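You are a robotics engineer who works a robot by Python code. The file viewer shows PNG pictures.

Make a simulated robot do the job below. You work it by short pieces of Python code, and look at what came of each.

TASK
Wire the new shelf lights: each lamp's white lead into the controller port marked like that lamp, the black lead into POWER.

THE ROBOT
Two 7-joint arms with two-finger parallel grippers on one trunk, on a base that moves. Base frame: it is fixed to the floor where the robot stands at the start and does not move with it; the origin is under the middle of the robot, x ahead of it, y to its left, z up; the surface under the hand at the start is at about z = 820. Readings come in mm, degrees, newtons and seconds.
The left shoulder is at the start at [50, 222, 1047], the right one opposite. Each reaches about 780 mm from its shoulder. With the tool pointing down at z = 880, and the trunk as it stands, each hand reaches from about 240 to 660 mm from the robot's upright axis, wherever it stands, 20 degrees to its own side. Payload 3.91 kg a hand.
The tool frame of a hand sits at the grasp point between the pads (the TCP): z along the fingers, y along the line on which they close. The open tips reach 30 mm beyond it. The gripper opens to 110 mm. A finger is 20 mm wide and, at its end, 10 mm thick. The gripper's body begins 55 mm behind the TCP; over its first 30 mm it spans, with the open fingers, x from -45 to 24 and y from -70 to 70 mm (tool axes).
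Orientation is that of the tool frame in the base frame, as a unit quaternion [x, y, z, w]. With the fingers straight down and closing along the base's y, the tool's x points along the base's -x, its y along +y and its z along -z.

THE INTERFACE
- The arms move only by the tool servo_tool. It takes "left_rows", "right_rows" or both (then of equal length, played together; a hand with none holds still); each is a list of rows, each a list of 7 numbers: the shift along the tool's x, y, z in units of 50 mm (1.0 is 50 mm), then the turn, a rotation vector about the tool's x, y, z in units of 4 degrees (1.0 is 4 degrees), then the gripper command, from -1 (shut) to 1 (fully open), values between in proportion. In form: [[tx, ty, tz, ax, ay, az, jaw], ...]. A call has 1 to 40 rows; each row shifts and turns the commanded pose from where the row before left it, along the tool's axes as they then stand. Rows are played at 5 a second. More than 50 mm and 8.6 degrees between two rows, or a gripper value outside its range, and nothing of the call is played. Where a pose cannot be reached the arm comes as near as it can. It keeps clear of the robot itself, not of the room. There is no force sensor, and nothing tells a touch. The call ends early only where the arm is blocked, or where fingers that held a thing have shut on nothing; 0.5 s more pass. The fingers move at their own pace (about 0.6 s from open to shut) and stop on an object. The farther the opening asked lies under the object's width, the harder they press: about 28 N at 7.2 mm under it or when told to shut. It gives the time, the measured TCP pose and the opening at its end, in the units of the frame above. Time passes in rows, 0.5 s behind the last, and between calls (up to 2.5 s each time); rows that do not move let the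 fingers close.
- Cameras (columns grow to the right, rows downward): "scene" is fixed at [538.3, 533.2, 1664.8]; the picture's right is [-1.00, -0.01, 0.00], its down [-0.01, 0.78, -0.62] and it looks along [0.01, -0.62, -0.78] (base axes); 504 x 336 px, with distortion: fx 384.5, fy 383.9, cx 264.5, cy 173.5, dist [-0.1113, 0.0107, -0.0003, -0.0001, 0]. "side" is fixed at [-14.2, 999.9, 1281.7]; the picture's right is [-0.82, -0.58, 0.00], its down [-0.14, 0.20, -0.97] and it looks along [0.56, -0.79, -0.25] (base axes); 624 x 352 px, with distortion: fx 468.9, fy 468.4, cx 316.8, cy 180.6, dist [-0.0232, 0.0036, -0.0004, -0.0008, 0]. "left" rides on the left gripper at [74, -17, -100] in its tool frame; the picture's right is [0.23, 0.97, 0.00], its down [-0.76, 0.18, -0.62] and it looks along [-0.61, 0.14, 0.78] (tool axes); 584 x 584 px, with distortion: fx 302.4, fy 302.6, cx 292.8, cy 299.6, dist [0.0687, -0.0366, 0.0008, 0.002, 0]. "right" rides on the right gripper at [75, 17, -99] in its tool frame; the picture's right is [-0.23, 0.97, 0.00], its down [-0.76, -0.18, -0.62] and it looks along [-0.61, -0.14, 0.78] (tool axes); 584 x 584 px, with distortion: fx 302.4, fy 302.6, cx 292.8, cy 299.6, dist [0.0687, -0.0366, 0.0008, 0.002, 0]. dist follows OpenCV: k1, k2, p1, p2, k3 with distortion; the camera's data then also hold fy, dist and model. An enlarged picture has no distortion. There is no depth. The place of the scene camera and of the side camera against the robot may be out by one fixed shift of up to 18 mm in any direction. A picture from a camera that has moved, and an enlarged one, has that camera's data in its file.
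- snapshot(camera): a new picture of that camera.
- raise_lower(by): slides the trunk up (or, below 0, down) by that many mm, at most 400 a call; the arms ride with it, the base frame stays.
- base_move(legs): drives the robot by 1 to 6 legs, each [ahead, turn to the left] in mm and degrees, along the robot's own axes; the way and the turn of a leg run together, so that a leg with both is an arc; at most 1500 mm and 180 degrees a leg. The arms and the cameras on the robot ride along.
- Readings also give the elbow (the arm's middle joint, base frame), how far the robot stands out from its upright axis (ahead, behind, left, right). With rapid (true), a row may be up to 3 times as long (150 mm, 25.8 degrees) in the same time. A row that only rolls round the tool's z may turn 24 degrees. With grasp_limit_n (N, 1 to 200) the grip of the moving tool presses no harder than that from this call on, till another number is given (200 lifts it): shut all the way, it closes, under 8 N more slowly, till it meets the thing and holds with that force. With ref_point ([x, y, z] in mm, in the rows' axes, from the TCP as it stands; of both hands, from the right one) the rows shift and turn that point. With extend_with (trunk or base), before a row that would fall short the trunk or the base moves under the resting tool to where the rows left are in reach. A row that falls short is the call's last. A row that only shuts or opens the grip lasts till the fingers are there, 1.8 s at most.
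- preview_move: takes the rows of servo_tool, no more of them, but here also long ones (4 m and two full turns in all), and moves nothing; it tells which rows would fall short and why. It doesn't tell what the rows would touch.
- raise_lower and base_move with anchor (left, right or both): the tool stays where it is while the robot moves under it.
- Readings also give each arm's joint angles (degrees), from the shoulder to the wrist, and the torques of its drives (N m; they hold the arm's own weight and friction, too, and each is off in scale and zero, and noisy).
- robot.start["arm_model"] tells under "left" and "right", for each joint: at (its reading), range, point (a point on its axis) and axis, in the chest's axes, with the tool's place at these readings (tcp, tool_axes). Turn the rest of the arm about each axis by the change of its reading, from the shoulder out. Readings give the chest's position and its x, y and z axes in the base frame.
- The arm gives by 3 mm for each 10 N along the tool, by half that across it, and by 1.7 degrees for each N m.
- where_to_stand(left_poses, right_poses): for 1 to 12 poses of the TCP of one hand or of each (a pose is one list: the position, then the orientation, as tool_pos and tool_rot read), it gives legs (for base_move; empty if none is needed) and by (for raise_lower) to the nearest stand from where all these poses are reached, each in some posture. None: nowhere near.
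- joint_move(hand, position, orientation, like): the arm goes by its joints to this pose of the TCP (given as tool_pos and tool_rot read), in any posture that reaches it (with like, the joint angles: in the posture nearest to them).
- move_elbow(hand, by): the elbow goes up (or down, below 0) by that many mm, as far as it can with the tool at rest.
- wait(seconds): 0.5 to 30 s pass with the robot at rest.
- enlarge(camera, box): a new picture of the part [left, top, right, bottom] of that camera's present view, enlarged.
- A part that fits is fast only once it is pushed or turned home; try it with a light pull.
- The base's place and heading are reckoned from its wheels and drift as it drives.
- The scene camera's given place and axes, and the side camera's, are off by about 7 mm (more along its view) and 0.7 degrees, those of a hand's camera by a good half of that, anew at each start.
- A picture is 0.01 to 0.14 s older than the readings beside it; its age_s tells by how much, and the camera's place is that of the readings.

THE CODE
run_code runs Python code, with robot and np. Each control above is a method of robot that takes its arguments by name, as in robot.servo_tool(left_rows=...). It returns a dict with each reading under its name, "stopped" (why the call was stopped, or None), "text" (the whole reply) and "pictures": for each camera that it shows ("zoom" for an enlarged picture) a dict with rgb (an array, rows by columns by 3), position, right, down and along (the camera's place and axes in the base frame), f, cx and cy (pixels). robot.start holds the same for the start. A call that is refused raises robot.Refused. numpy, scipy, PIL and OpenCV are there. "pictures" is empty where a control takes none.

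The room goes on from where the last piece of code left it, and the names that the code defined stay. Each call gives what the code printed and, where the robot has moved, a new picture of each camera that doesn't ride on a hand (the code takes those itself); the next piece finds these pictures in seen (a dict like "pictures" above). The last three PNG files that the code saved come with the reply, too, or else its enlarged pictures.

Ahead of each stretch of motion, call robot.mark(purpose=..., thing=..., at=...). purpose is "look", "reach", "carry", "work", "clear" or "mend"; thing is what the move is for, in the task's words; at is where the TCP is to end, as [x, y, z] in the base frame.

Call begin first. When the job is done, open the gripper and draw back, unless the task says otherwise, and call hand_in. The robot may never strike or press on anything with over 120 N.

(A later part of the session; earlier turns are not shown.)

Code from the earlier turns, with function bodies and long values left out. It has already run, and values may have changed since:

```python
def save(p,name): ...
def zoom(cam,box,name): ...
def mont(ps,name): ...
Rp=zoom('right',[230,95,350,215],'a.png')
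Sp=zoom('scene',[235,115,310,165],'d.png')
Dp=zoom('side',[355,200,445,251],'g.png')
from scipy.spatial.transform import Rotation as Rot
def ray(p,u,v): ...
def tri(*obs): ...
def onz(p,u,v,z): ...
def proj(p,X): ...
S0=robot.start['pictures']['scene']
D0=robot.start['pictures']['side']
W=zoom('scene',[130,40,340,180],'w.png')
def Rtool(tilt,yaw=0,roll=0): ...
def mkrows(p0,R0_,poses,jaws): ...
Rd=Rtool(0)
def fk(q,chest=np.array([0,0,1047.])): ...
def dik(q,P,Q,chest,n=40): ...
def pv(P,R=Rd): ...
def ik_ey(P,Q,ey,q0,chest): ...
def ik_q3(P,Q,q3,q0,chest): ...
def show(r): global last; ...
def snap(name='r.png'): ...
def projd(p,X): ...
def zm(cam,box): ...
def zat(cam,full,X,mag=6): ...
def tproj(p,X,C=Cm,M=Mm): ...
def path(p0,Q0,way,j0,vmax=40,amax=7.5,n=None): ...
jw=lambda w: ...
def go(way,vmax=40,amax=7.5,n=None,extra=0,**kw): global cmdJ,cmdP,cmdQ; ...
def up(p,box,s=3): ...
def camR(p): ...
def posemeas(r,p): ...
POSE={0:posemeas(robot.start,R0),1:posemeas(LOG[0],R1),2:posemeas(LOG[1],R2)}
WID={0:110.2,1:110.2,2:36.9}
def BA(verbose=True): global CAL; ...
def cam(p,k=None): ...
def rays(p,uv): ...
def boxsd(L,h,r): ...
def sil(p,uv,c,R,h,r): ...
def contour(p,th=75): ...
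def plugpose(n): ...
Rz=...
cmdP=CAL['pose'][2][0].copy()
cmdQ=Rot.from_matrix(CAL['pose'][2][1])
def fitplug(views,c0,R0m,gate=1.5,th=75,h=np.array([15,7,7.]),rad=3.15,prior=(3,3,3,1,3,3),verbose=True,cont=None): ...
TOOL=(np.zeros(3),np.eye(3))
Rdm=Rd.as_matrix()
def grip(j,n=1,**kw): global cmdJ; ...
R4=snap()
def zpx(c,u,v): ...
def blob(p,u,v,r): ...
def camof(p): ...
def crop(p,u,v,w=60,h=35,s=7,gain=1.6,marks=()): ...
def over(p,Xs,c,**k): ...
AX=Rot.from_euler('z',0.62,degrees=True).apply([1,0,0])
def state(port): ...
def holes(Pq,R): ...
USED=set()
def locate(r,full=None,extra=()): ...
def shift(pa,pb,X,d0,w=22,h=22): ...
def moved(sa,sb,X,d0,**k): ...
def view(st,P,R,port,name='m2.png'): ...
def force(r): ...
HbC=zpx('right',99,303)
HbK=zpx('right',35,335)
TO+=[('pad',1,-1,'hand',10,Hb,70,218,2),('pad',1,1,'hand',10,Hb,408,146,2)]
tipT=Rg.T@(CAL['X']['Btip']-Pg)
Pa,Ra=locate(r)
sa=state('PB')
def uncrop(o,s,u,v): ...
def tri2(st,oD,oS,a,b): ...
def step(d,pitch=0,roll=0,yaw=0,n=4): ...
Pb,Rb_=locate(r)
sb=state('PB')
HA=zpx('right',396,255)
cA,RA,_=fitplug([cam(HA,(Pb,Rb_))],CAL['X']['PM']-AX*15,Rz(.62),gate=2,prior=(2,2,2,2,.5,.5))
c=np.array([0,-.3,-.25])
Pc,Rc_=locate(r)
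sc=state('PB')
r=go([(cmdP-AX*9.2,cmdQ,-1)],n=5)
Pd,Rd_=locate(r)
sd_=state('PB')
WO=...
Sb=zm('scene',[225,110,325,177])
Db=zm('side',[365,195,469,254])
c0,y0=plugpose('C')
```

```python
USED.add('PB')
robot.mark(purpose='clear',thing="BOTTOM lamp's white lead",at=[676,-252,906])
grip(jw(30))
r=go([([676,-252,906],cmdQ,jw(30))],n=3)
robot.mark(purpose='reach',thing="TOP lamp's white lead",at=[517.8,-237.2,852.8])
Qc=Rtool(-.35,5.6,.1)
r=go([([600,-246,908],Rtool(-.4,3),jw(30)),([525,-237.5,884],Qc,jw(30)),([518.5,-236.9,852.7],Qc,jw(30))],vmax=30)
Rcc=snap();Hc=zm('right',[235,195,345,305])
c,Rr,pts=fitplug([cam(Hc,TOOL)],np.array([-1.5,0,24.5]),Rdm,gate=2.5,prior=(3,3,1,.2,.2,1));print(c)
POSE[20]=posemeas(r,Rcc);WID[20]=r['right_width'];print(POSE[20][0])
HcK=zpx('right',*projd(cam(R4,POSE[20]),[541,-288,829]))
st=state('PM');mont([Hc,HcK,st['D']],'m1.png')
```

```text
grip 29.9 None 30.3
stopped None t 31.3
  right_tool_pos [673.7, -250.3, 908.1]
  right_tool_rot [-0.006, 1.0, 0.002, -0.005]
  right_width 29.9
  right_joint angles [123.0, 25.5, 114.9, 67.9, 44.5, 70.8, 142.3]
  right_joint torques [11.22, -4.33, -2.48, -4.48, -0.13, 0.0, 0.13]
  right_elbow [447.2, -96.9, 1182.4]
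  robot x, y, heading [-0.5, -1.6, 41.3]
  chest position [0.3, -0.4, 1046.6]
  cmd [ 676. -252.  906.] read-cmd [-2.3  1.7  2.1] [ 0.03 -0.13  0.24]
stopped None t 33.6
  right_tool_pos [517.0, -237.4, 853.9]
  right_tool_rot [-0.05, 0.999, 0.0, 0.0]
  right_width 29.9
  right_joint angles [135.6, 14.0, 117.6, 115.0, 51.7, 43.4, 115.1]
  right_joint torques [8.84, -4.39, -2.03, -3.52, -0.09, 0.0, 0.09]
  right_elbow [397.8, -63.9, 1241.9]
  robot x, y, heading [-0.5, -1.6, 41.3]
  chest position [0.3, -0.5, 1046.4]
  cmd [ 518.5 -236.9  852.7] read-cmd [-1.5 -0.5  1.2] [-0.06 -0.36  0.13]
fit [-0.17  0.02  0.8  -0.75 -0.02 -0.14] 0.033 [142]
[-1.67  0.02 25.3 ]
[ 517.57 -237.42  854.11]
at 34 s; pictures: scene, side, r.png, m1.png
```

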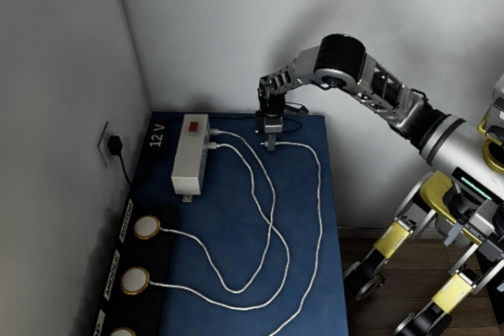

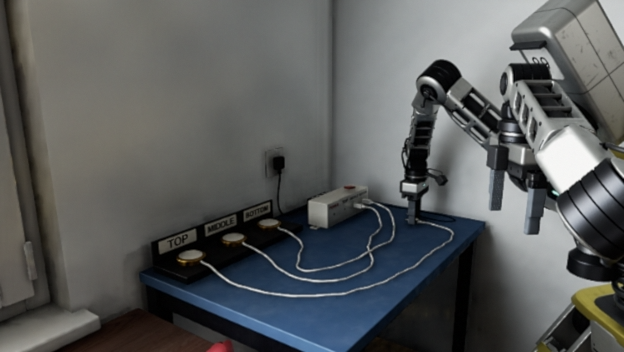

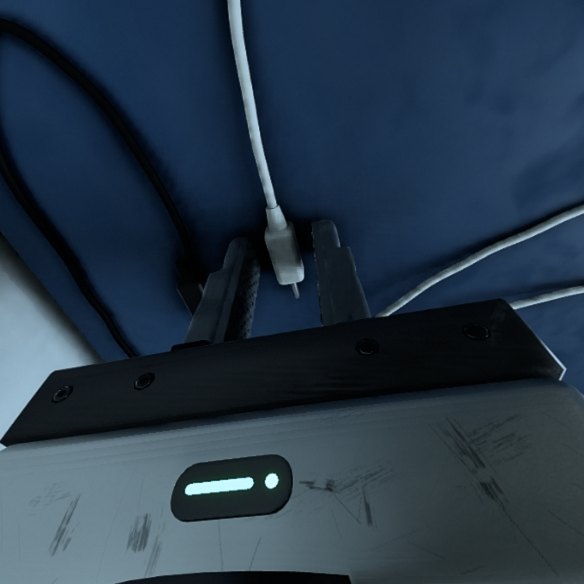

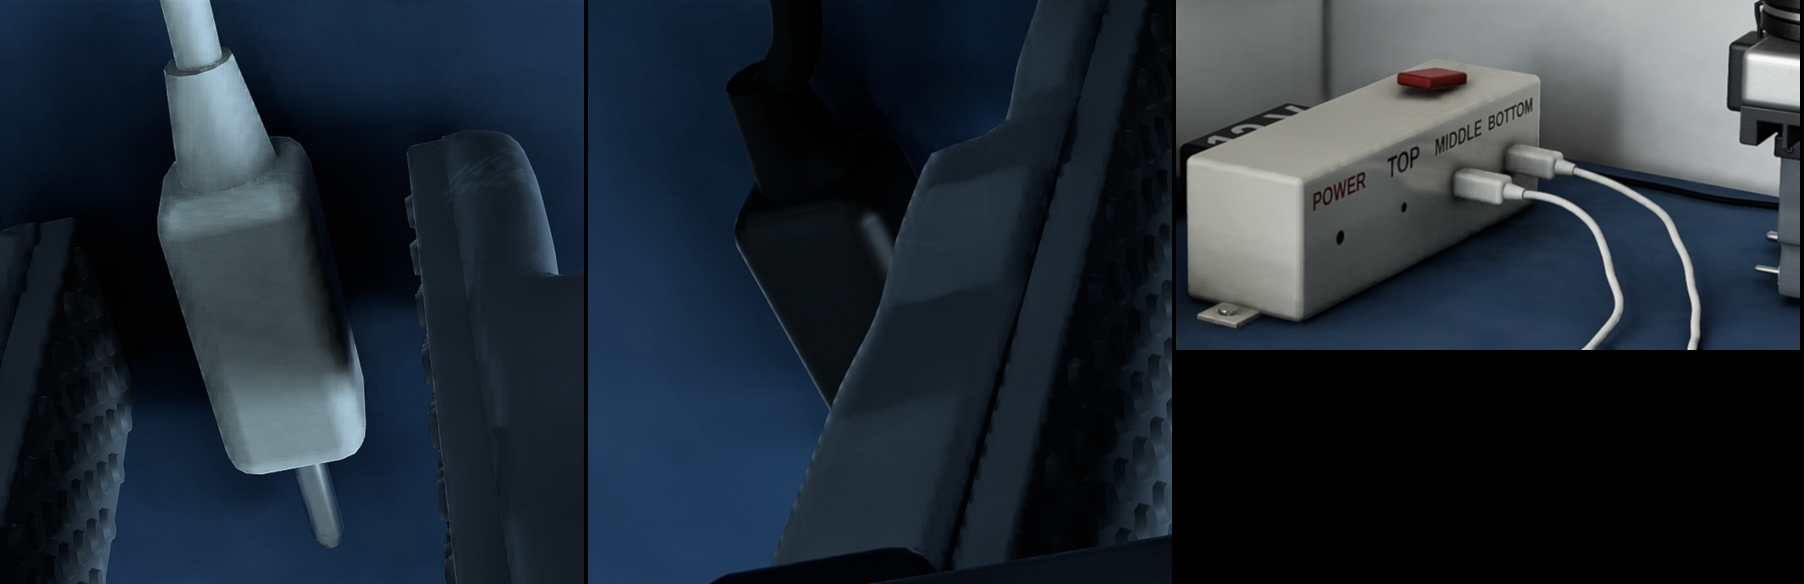

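```python
WO+=[('Ctip','hand',20,Hc,330,544,3),('Cend','hand',20,Hc,198,62,3)]
TO+=[('pad',1,-1,'hand',20,Hc,71,218,2),('pad',1,1,'hand',20,Hc,408,146,2)]
BA(False)
Pg,Rg=CAL['pose'][20];tipT=Rg.T@(CAL['X']['Ctip']-Pg);endT=Rg.T@(CAL['X']['Cend']-Pg);print('in tool',tipT,endT,Pg)
tipT[1]=0;endT[1]=0
r=grip(-1);assert 10<r['right_width']<15
Hg=zm('right',[235,195,345,305])
Qp=Rtool(-0.1,0.45,.1)
tgt=CAL['X']['PT']-AX*6-Qp.apply(tipT)+[0,0,-1];print(tgt)
robot.mark(purpose='carry',thing="TOP lamp's white lead",at=[float(v) for v in tgt])
r=go([([521,-230,880],Rtool(0,5),-1),([570,-168,902],Rtool(0,3),-1),([628,-143,890],Qp,-1),(tgt,Qp,-1)],vmax=26)
Pa,Ra=locate(r);sa=state('PT');view(sa,Pa,Ra,'PT');force(r)
def plugoff(port,P,R):
    c0=CAL['X'][port]-AX*15;H=zpx('right',*projd(cam(R4,(P,R)),c0))
    c,_,_=fitplug([cam(H,(P,R))],c0,Rz(.62),gate=2,th=60,prior=(2,2,2,2,.5,.5));print(port,'plug seen off by',c-c0);return H
HA=plugoff('PM',Pa,Ra)
mont([Hg,sa['H'],HA],'m1.png')
```

```text
in tool [-30.68  -0.15  25.49] [23.17  0.03 25.63] [ 517.33 -237.25  853.95]
grip 13.2 None 34.2
[ 664.52 -141.11  882.14]
stopped None t 37.2
  right_tool_pos [662.9, -139.8, 882.5]
  right_tool_rot [-0.009, 1.0, 0.0, 0.002]
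  right_width 13.2
  right_joint angles [119.6, 10.3, 121.3, 78.4, 50.3, 65.1, 148.9]
  right_joint torques [13.22, -2.47, -3.13, -4.25, -0.06, 0.0, 0.11]
  right_elbow [423.5, -19.5, 1181.5]
  robot x, y, heading [-0.5, -1.6, 41.3]
  chest position [-0.2, -0.8, 1046.9]
  cmd [ 664.52 -141.11  882.14] read-cmd [-1.62  1.31  0.36] [-0.1  -0.33  0.58]
locate ['PW'] [ 663.21 -139.61  882.63] [-0.04 -0.24  0.96] corr [-0.04  0.15  0.01]
hole-tip [ 7.16 -1.65  0.33]
crop origin 259 159 scale 7
crop origin 159 129 scale 6
push N 0.1
fit [-0.28  0.6   0.17 -0.22  4.1  -2.76] 0.043 [192]
PM plug seen off by [-0.28  0.6   0.17]
at 37 s; pictures: scene, side, r.png, m2.png, m1.png
```

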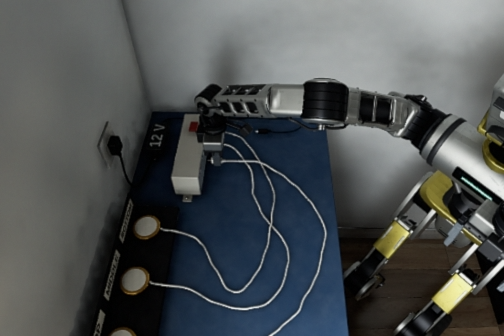

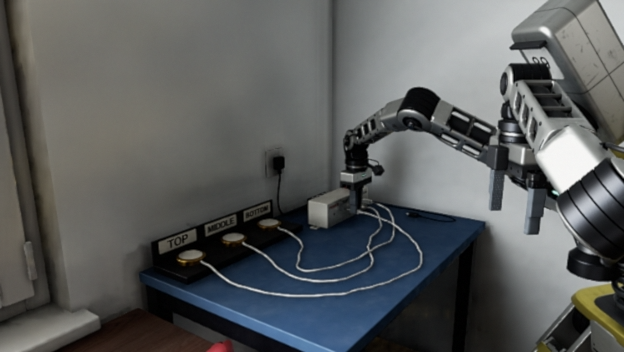

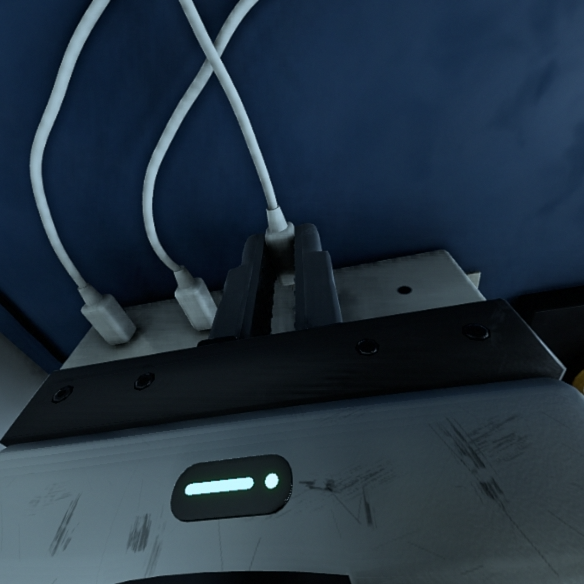

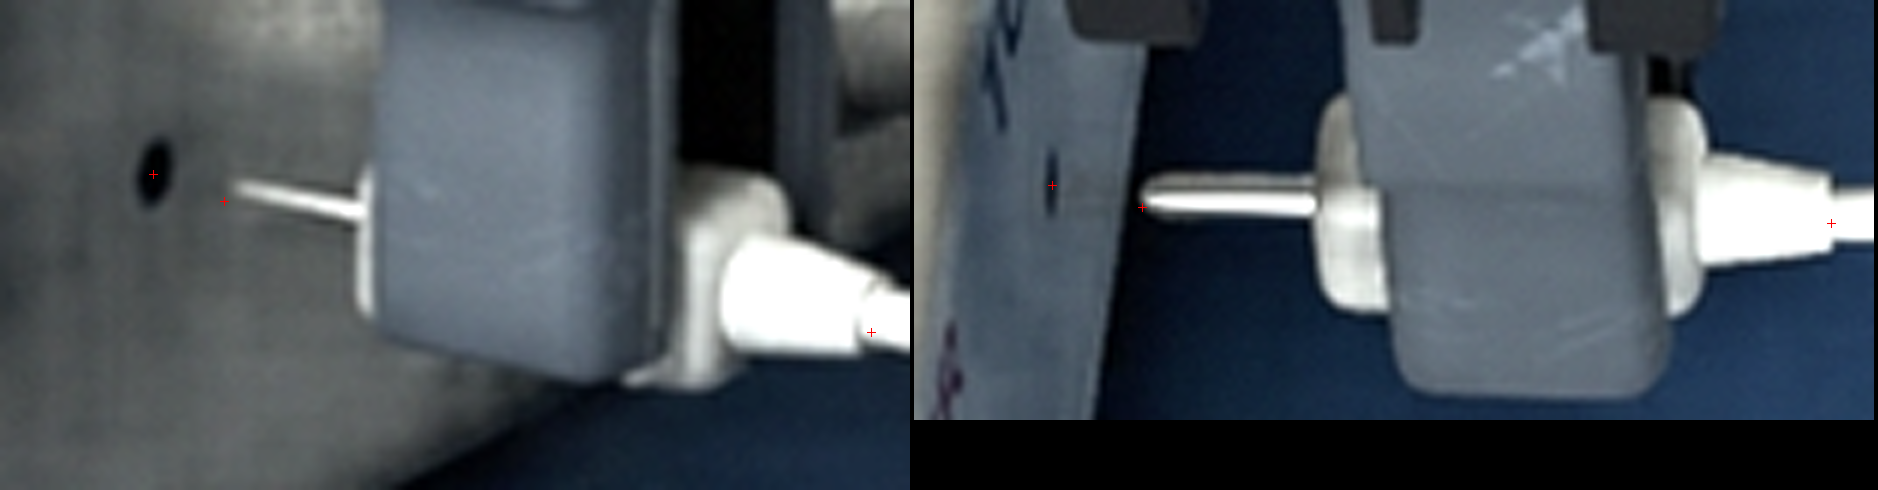

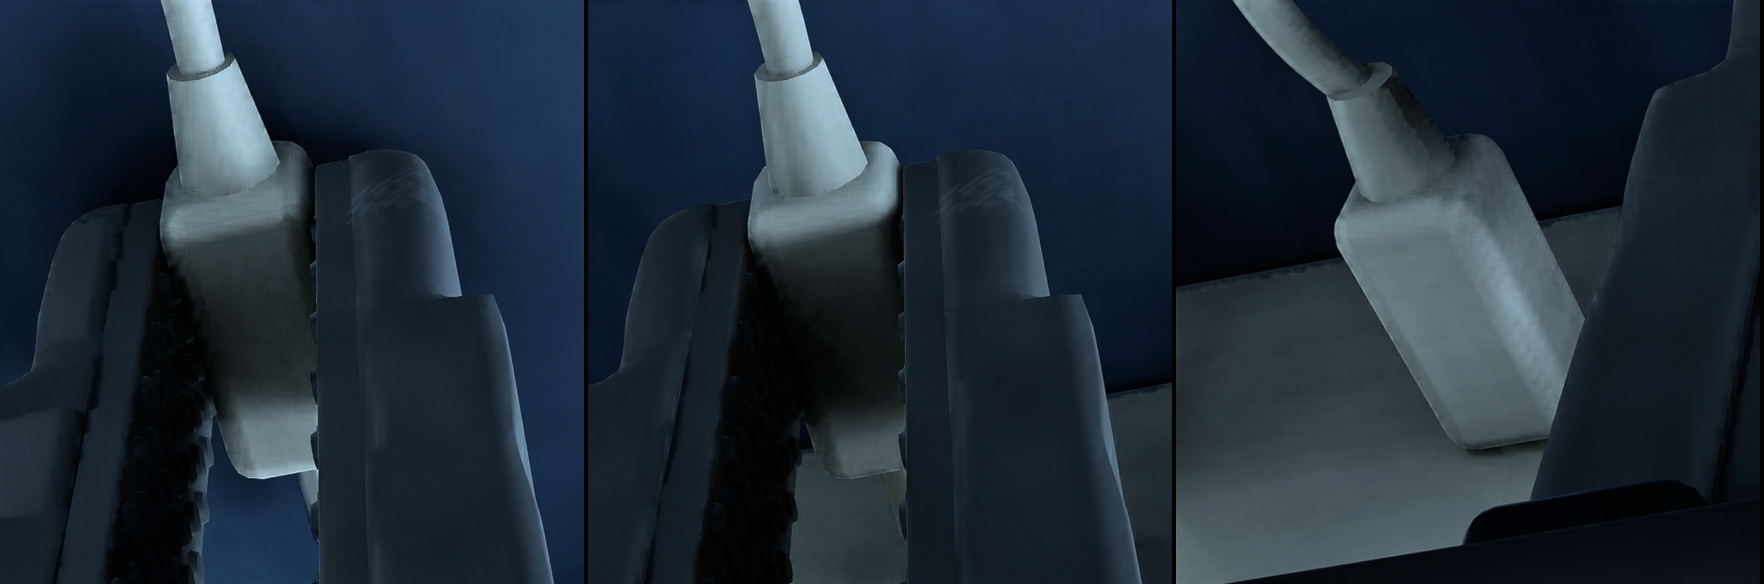

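```python
robot.mark(purpose='work',thing="TOP lamp's white lead into the TOP port",at=[684.5,-140.9,882.3])
r=step([5.6,-1.6,-0.35],yaw=-.3,n=3)
Pb,Rb_=locate(r);sb=state('PT');view(sb,Pb,Rb_,'PT');force(r);print(Pb-Pa);moved(sa,sb,Pa+[-5,10,-24],Pb-Pa)
```

```text
stopped None t 38.1
  right_tool_pos [668.0, -140.9, 883.7]
  right_tool_rot [-0.003, 1.0, 0.001, 0.002]
  right_width 13.2
  right_joint angles [118.9, 11.1, 121.0, 76.6, 50.3, 65.8, 149.8]
  right_joint torques [13.03, -2.38, -3.2, -4.47, -0.11, 0.07, 0.13]
  right_elbow [427.9, -23.4, 1178.8]
  robot x, y, heading [-0.5, -1.6, 41.3]
  chest position [-0.2, -0.8, 1046.9]
  cmd [ 670.12 -142.55  881.79] read-cmd [-2.12  1.65  1.91] [ 0.02 -0.33  0.19]
locate ['PW'] [ 668.32 -141.34  882.64] [ 0.06 -0.2   0.4 ] corr [-0.12 -0.46 -0.24]
hole-tip [2.07 0.33 0.34]
crop origin 252 156 scale 7
crop origin 148 125 scale 6
push N -0.3
[ 5.11 -1.72  0.01]
moved [ 5.08 -1.49  0.13] [0.0, 0.0] 0.95 0.99
at 38 s; pictures: scene, side, r.png, m2.png
```

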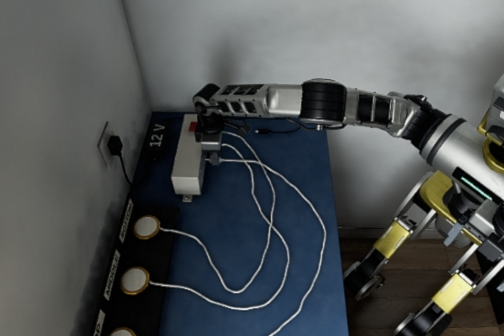

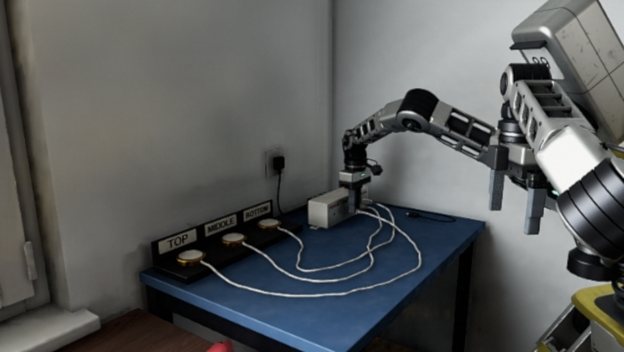

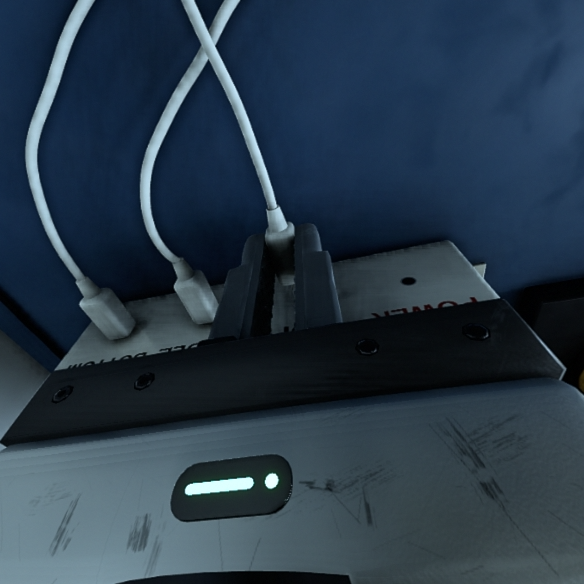

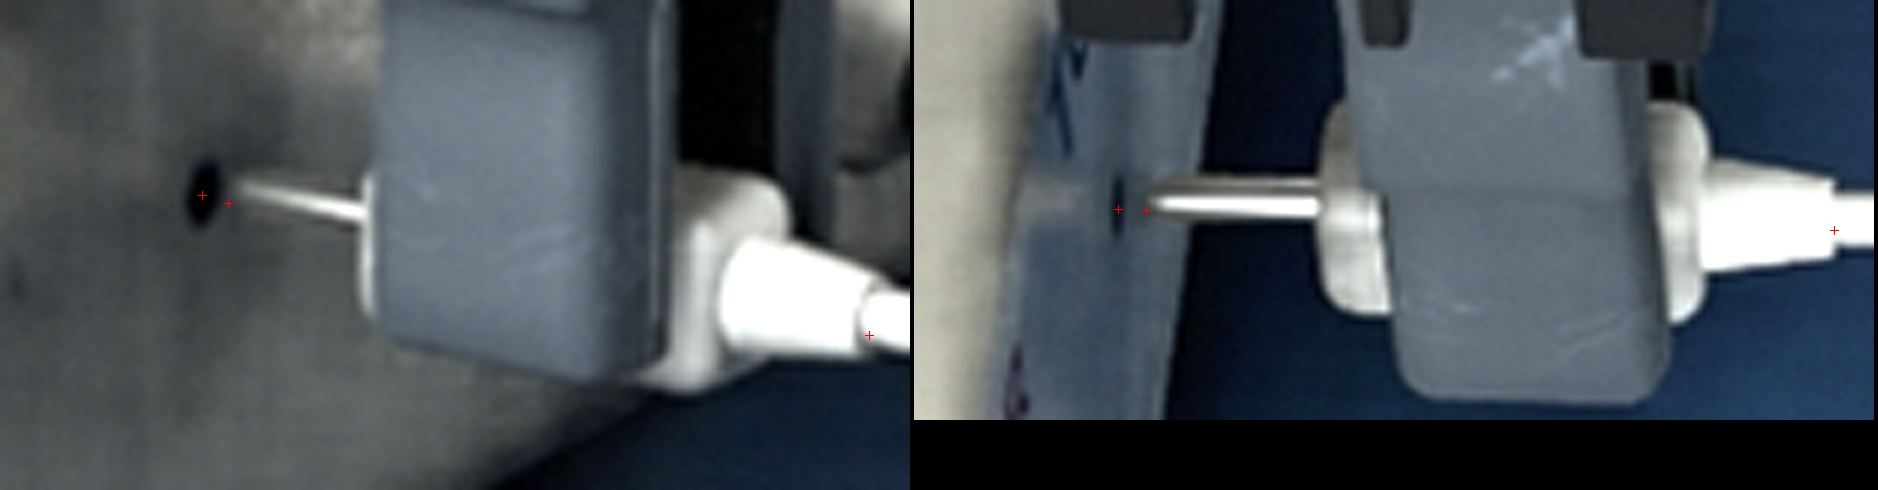

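```python
c=np.array([0,.25,-.7])
r=go([(cmdP+AX*1.6+c,cmdQ,-1),(cmdP+AX*22+c,cmdQ,-1)],n=9);F=force(r)
Pc,Rc_=locate(r);sc=state('PT');view(sc,Pc,Rc_,'PT');print(Pc-Pb);moved(sb,sc,Pb+[-5,10,-24],Pc-Pb)
mont([sb['H'],sc['H']],'m1.png')
```

```text
stopped None t 40.2
  right_tool_pos [683.7, -140.0, 882.1]
  right_tool_rot [-0.004, 1.0, 0.002, -0.007]
  right_width 13.2
  right_joint angles [116.2, 14.1, 120.9, 69.0, 49.9, 69.6, 152.6]
  right_joint torques [14.52, -1.93, -4.65, -7.86, 0.66, -2.9, 0.22]
  right_elbow [439.2, -32.5, 1164.5]
  robot x, y, heading [-0.6, -1.6, 41.3]
  chest position [-1.0, 0.1, 1046.4]
  cmd [ 692.12 -142.07  881.09] read-cmd [-8.42  2.07  1.01] [0.13 0.7  0.31]
push N 14.0
locate ['PW'] [ 685.17 -141.04  882.34] [0.23 0.79 0.48] corr [0.49 0.25 0.39]
hole-tip [-14.34  -0.08   1.16]
crop origin 224 152 scale 7
crop origin 113 126 scale 6
[16.85  0.29 -0.3 ]
moved [16.49  0.7  -0.  ] [0.1, 0.1] 0.84 0.98
at 40 s; pictures: scene, side, r.png, m2.png, m1.png
```

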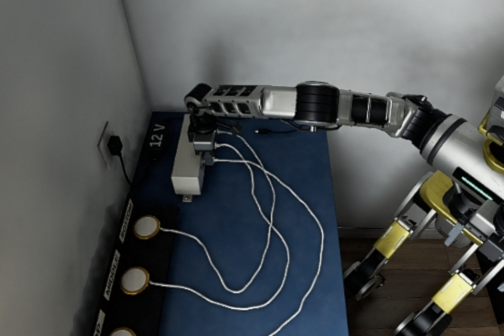

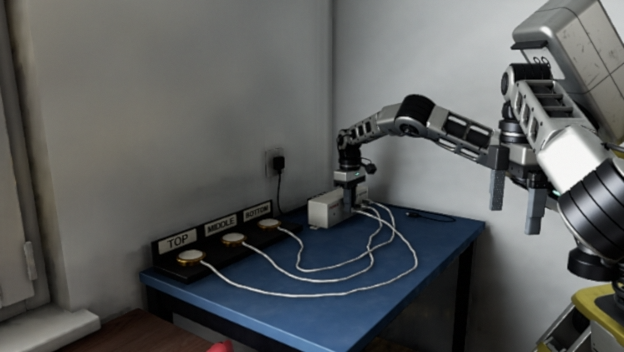

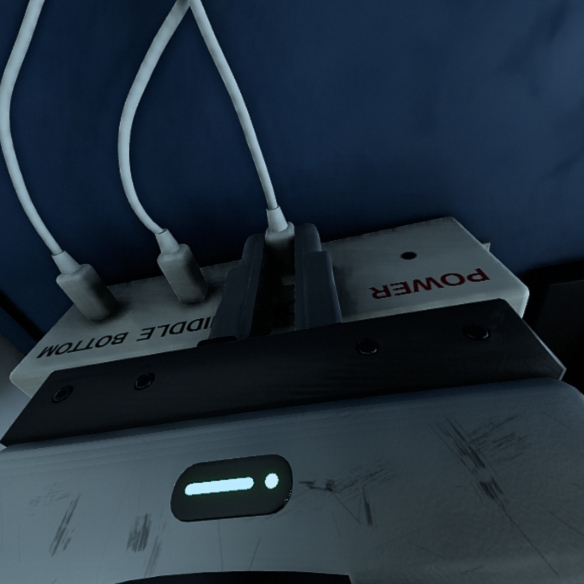

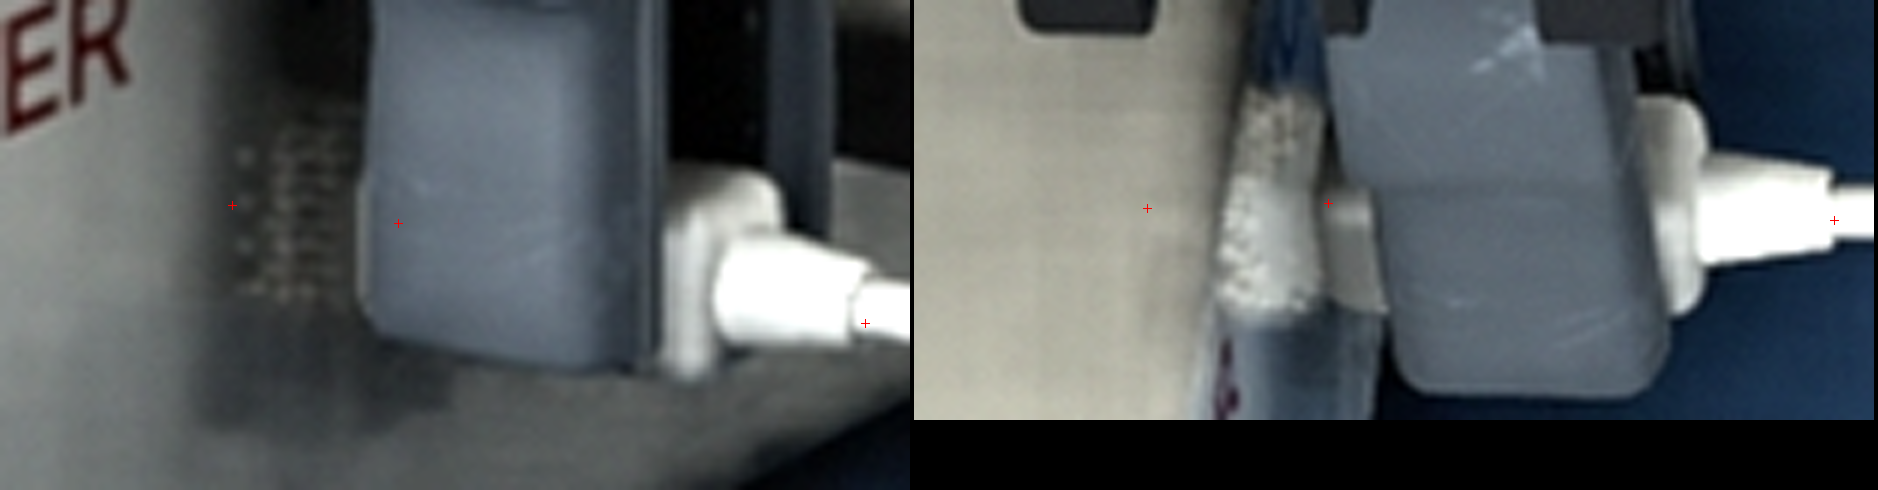

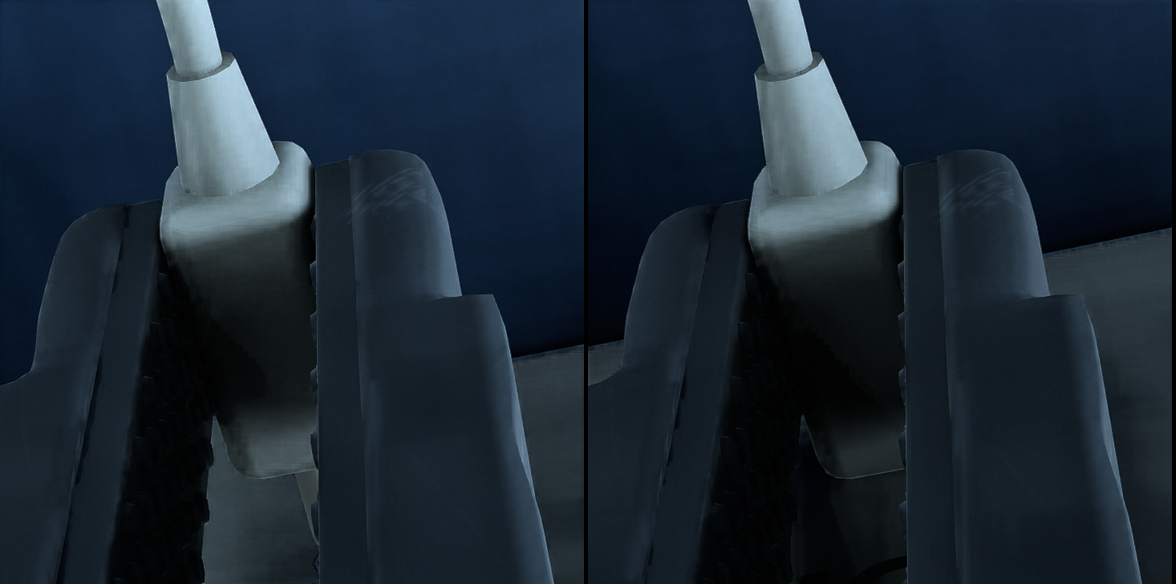

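```python
r=go([(cmdP-AX*9.2,cmdQ,-1)],n=5);F=force(r)
Pd,Rd_=locate(r);sd_=state('PT');view(sd_,Pd,Rd_,'PT');print(Pd-Pc);moved(sc,sd_,Pc+[-5,10,-24],Pd-Pc)
WO+=[('Kend','hand',20,HcK,766-588,78,5)];BA(False)
for n in ('Ktip','Kend'): print(n,CAL['X'][n])
print(plugpose('K'))
Sb=zm('scene',[225,105,325,172]);Db=zm('side',[365,195,469,254])
mont([sd_['H'],Sb,Db],'m1.png')
print(proj(cam(Sb),CAL['X']['Ktip'])+[588,0],proj(cam(Db),CAL['X']['Ktip'])+[1096,0])
pts=np.array([onz(cam(W),u,v,823) for u,v in [(88,197),(100,190),(135,189),(200,188),(300,186),(385,190),(410,206),(385,220),(338,219)]])
print(pts,np.cumsum(np.linalg.norm(np.diff(pts,axis=0),axis=1)))
```

```text
stopped None t 41.5
  right_tool_pos [683.2, -140.4, 882.3]
  right_tool_rot [-0.003, 1.0, -0.001, 0.005]
  right_width 13.2
  right_joint angles [117.1, 12.8, 120.8, 71.8, 50.7, 67.2, 151.4]
  right_joint torques [13.14, -2.76, -2.63, -2.45, -0.55, 1.25, 0.08]
  right_elbow [433.2, -27.6, 1168.4]
  robot x, y, heading [-0.3, -1.6, 41.3]
  chest position [0.6, 0.5, 1048.1]
  cmd [ 682.92 -142.16  881.09] read-cmd [0.28 1.76 1.21] [-0.21 -0.67  0.19]
push N -6.2
locate ['PW'] [ 684.4  -140.86  881.93] [-0.11 -0.69  0.37] corr [0.41 0.09 0.31]
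hole-tip [-14.23  -0.05   0.79]
crop origin 224 151 scale 7
crop origin 114 126 scale 6
[-0.76  0.18 -0.42]
moved [-0.01 -0.06 -0.9 ] [0.1, 0.1] 0.99 0.99
Ktip [ 565.65 -286.31  828.28]
Kend [ 516.78 -289.47  829.22]
(array([ 541.73, -287.85,  829.22]), np.float64(3.6991256997426674))
[741.15 131.88] [1343.    110.94]
[[ 855.94 -321.6   823.  ]
 [ 842.28 -335.95  823.  ]
 [ 795.05 -340.03  823.  ]
 [ 706.64 -345.96  823.  ]
 [ 569.69 -356.06  823.  ]
 [ 452.42 -353.29  823.  ]
 [ 419.04 -323.36  823.  ]
 [ 453.46 -295.2   823.  ]
 [ 516.29 -294.36  823.  ]] [ 19.82  67.22 155.83 293.16 410.45 455.29 499.75 562.58]
at 41 s; pictures: scene, side, r.png, m2.png, m1.png
```

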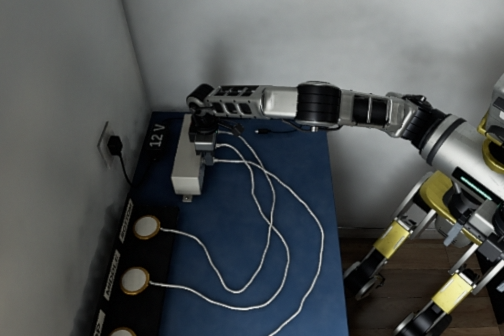

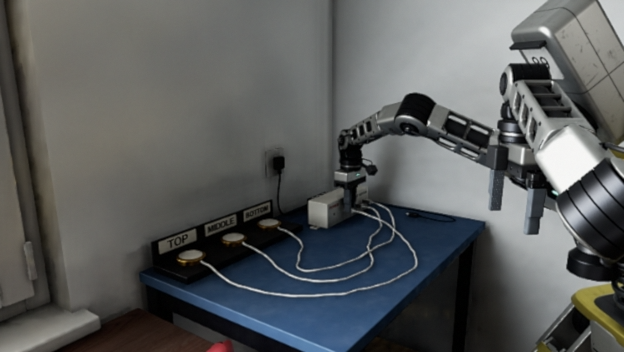

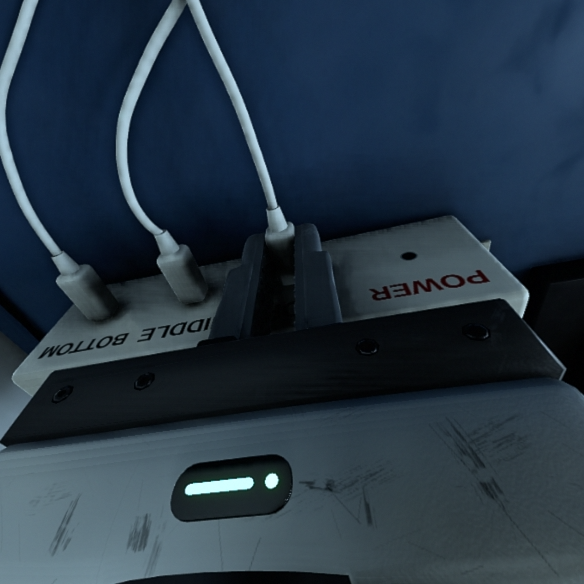

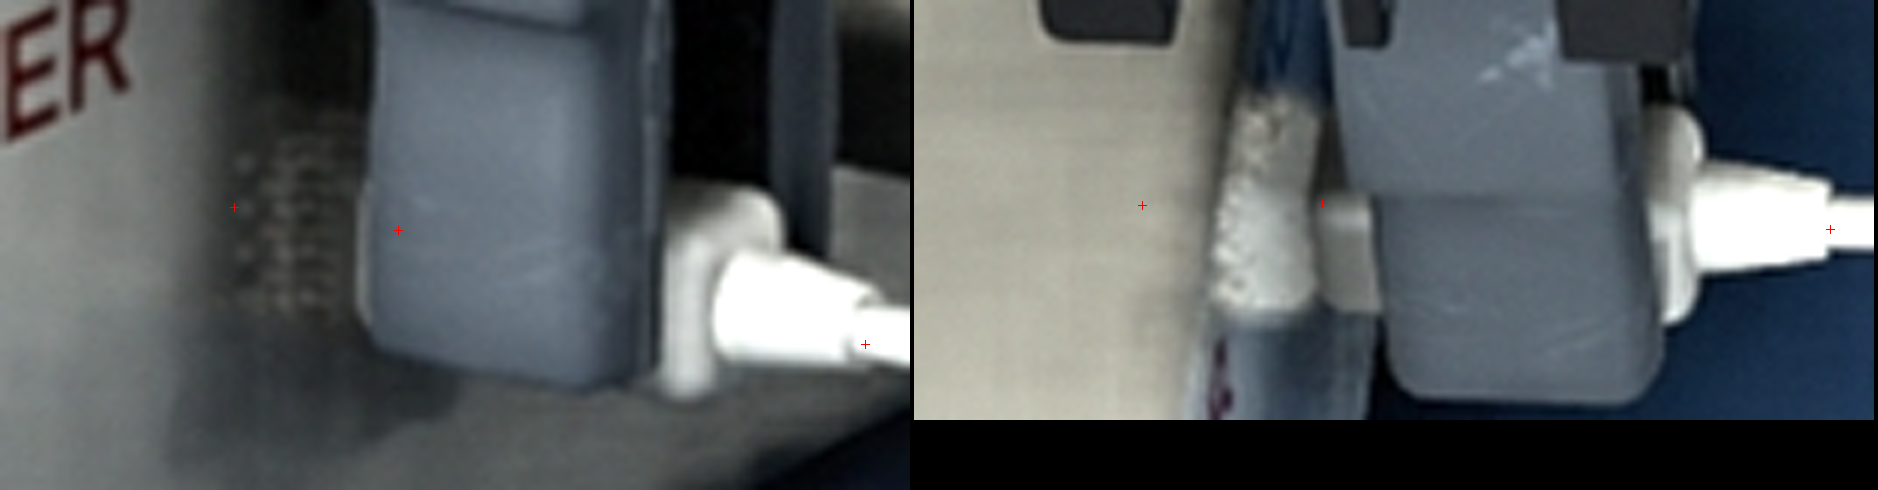

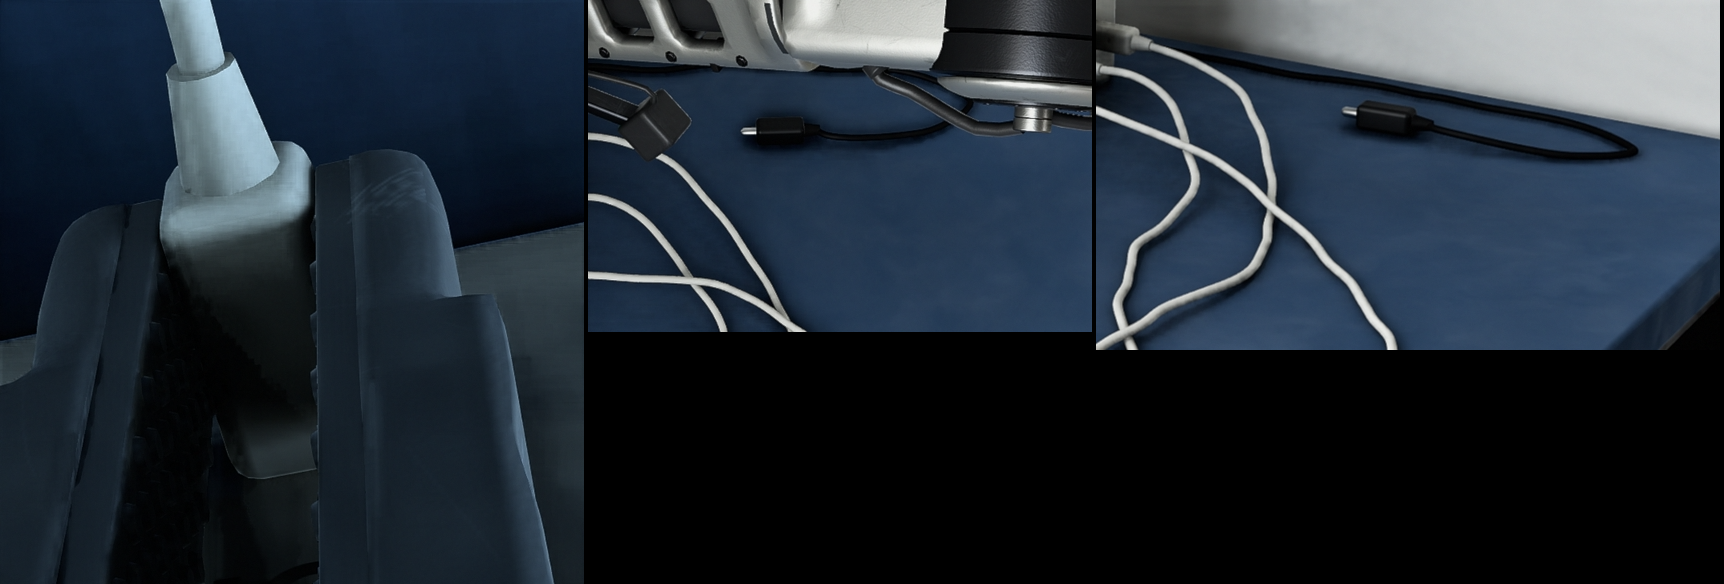

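```python
print('table edge',onz(cam(W),310,179,821.3),onz(cam(W),461,183,821.3),onz(cam(W),62,172,821.3))
o1,d1=ray(cam(D0),332,100)
o2,a=ray(cam(S0),123,0);_,b=ray(cam(S0),150,102);nrm=np.cross(a,b)
print('wall corner',o1+d1*((o2-o1)@nrm)/(d1@nrm))
for d2 in (a,b):
    t=np.linalg.solve(np.array([d1[:2],-d2[:2]]).T,(o2-o1)[:2]);print(o1+t[0]*d1)
```

```text
table edge [ 556.45 -372.65  821.3 ] [ 346.02 -373.95  821.3 ] [ 902.1  -371.41  821.3 ]
wall corner [ 904.57 -373.69 1161.87]
[ 904.97 -374.3  1161.82]
[ 901.53 -369.16 1162.28]
at 41 s; pictures: none, as the robot has not moved
```

```python
Wf=zm('scene',[325,205,409,261]);Wg=zm('side',[300,140,430,213]);Wh=zm('scene',[160,95,260,162])
def bright(p,g=2): return {'rgb':np.clip(np.asarray(p['rgb']).astype(float)*g,0,255)}
mont([bright(Wf),bright(Wg,1.3),bright(Wh,1.3)],'m1.png')
for x in (-24,24):
  for y in (-70,70):
    for z in (-55,-100):
        X=Pd+Rd_@np.array([x,y,z]);print(x,y,z,proj(cam(Wg),X)+[508,0],proj(cam(Wh),X)+[1136,0])
for v in range(110,230,20): print(v,onz(cam(Wf),200,v,0),onz(cam(Wf),200,v,80))
```

```text
-24 -70 -55 [772.02 185.14] [1348.25  131.88]
-24 -70 -100 [773.64 117.66] [1339.92   70.8 ]
-24 70 -55 [652.72 231.49] [1314.64  323.07]
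-24 70 -100 [653.46 158.81] [1304.24  263.51]
24 -70 -55 [836.73 195.97] [1434.56  134.9 ]
24 -70 -100 [838.89 127.3 ] [1429.25   73.96]
24 70 -55 [720.42 244.16] [1408.86  326.26]
24 70 -100 [721.76 170.11] [1402.06  266.86]
110 [  47.49 -476.64    0.  ] [  70.64 -427.43   80.  ]
130 [  50.12 -456.25    0.  ] [  73.14 -408.01   80.  ]
150 [  52.7  -436.12    0.  ] [  75.6  -388.85   80.  ]
170 [  55.26 -416.25    0.  ] [  78.04 -369.94   80.  ]
190 [  57.78 -396.64   -0.  ] [  80.44 -351.27   80.  ]
210 [  60.27 -377.28    0.  ] [  82.81 -332.84   80.  ]
at 41 s; pictures: m1.png
```

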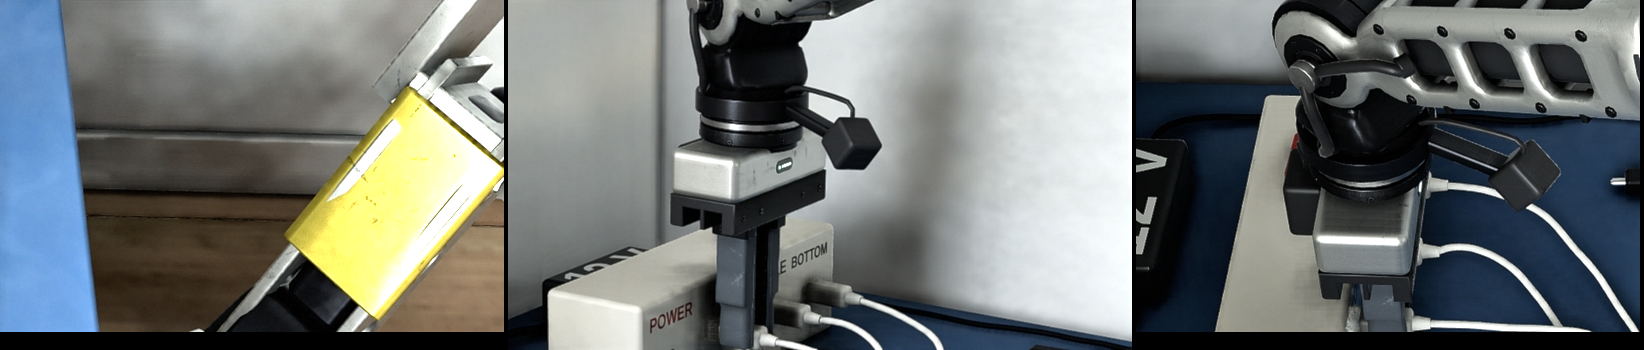

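```python
USED.add('PT')
robot.mark(purpose='clear',thing="TOP lamp's white lead",at=[675,-142,907])
grip(jw(30))
r=go([([675,-142,907],cmdQ,jw(30))],n=3)
robot.mark(purpose='reach',thing="black lead",at=[540.2,-288,852.8])
Qk=Rtool(-.45,3.5,.1)
r=go([([610,-215,914],Rtool(-.3,2),jw(30)),([546,-283,886],Qk,jw(30)),([541.3,-287.7,852.4],Qk,jw(30))],vmax=30)
Rk=snap();Hk=zm('right',[235,195,345,305])
POSE[30]=posemeas(r,Rk);WID[30]=r['right_width'];print(POSE[30][0],(POSE[30][1]*Rd.inv()).as_rotvec(degrees=True))
st=state('PM');mont([bright(Hk,1.8),st['D'],st['S']],'m1.png')
```

```text
grip 29.8 None 42.1
stopped None t 43.1
  right_tool_pos [672.5, -139.5, 907.7]
  right_tool_rot [-0.003, 1.0, 0.0, 0.003]
  right_width 29.8
  right_joint angles [121.0, 11.2, 119.7, 74.1, 48.2, 69.0, 151.6]
  right_joint torques [13.12, -3.32, -3.03, -4.22, -0.07, -0.02, 0.07]
  right_elbow [422.3, -25.8, 1190.3]
  robot x, y, heading [-0.5, -1.6, 41.3]
  chest position [-0.2, -0.4, 1047.9]
  cmd [ 675. -142.  907.] read-cmd [-2.5  2.5  0.7] [-0.1  -0.44  0.19]
stopped None t 45.9
  right_tool_pos [539.0, -287.3, 852.3]
  right_tool_rot [-0.033, 0.999, -0.001, -0.001]
  right_width 29.8
  right_joint angles [134.9, 22.6, 113.7, 105.3, 47.7, 46.6, 116.5]
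  right_joint torques [7.72, -4.9, -1.94, -4.28, -0.06, -0.01, 0.1]
  right_elbow [418.5, -105.7, 1229.7]
  robot x, y, heading [-0.5, -1.6, 41.3]
  chest position [-0.2, -0.5, 1047.3]
  cmd [ 541.3 -287.7  852.4] read-cmd [-2.3  0.4 -0.1] [-0.19 -0.34  0.28]
[ 540.   -287.71  852.51] [-0.17  0.09  3.72]
at 46 s; pictures: scene, side, r.png, m1.png
```

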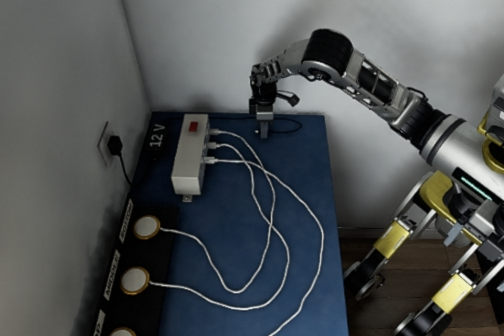

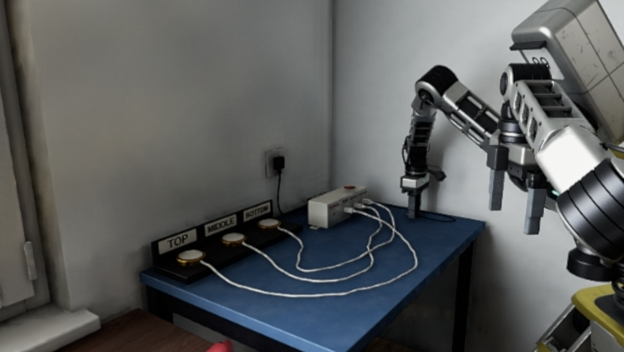

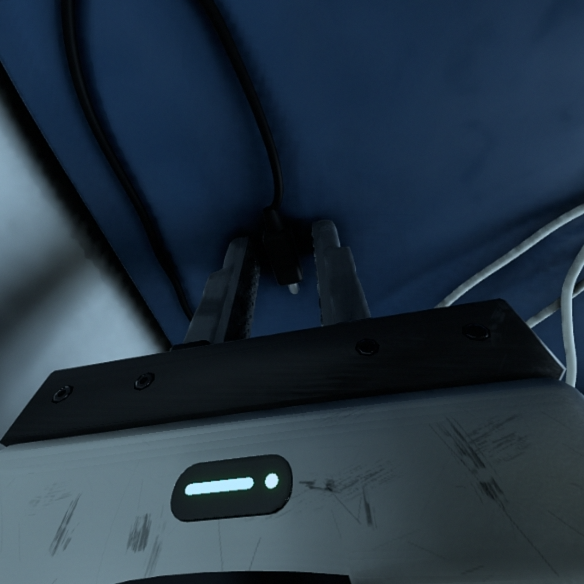

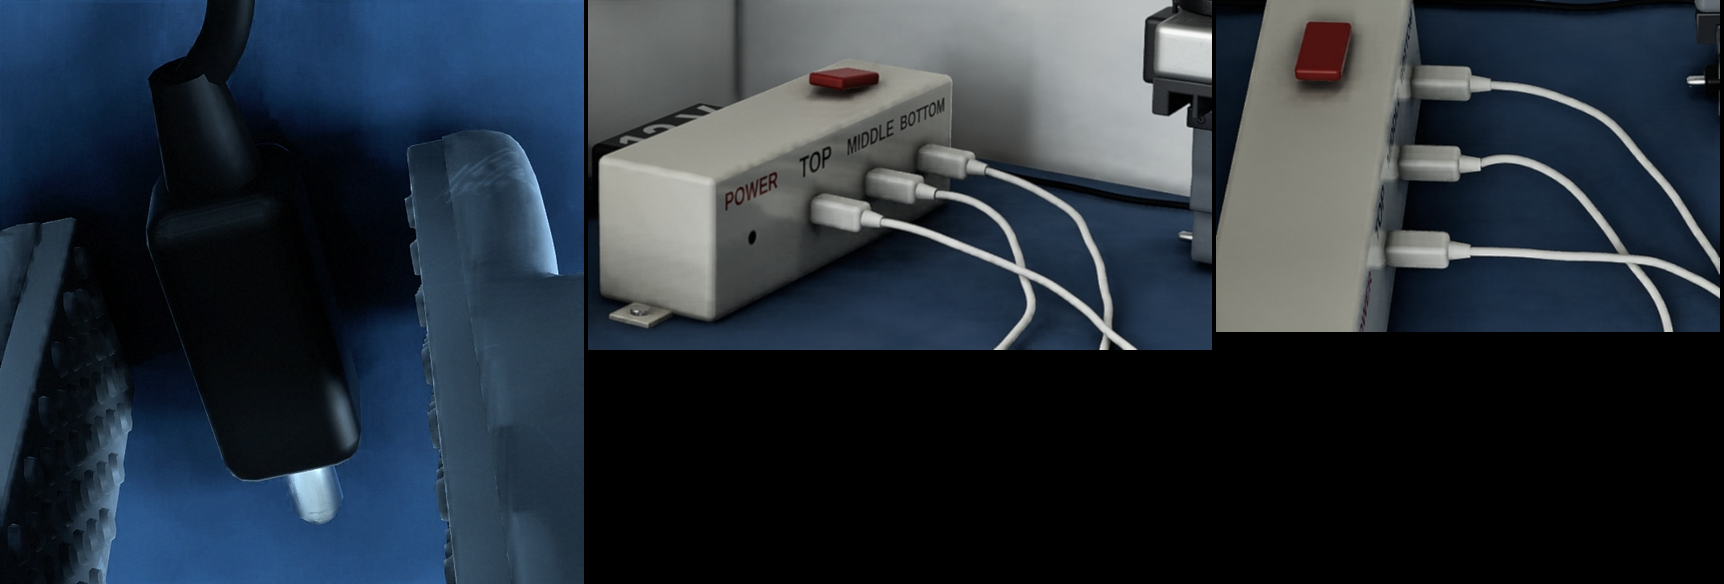

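```python
WO+=[('Ktip','hand',30,Hk,320,514,4),('Kend','hand',30,Hk,182,72,4)];BA(False)
Pg,Rg=CAL['pose'][30];tipT=Rg.T@(CAL['X']['Ktip']-Pg);endT=Rg.T@(CAL['X']['Kend']-Pg);print('in tool',tipT,endT,Pg)
tipT[1]=0;endT[1]=0
r=grip(-1);assert 10<r['right_width']<15
Hg=zm('right',[235,195,345,305])
Qp=Rtool(0.1,0.3,.1)
tgt=CAL['X']['PW']-AX*5-Qp.apply(tipT)+[0,-1.5,-1.2];print(tgt)
robot.mark(purpose='carry',thing="black lead",at=[float(v) for v in tgt])
r=go([([545,-279,884],Rtool(0,3),-1),([582,-190,914],Rtool(0,2),-1),([620,-102,904],Qp,-1),([646,-84,887],Qp,-1),(tgt,Qp,-1)],vmax=26)
def holes(Pq,R): return []
Pa,Ra=locate(r);sa=state('PW');view(sa,Pa,Ra,'PW');force(r)
HT=zpx('right',*projd(cam(R4,(Pa,Ra)),CAL['X']['PT']-AX*22))
mont([bright(Hg),bright(sa['H']),HT],'m1.png')
```

```text
in tool [-25.55  -0.35  24.08] [23.27 -0.99 23.72] [ 540.12 -287.44  852.51]
grip 13.0 None 46.5
[669.96 -82.73 880.39]
stopped None t 50.3
  right_tool_pos [666.7, -81.8, 882.1]
  right_tool_rot [-0.006, 1.0, 0.002, 0.003]
  right_width 12.9
  right_joint angles [115.9, 3.8, 121.0, 76.1, 54.8, 68.2, 154.6]
  right_joint torques [14.88, -2.14, -3.48, -3.88, -0.04, -0.04, 0.11]
  right_elbow [412.4, 15.7, 1165.8]
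  robot x, y, heading [-0.5, -1.6, 41.3]
  chest position [-1.2, -0.7, 1047.5]
  cmd [669.96 -82.73 880.39] read-cmd [-3.26  0.93  1.71] [ 0.13 -0.24  0.39]
locate [] [667.65 -81.59 882.34] [ 0.27 -0.34  0.74] corr [0. 0. 0.]
hole-tip [ 7.21  0.15 -0.85]
crop origin 263 156 scale 7
crop origin 158 124 scale 6
push N 0.4
at 50 s; pictures: scene, side, r.png, m2.png, m1.png
```

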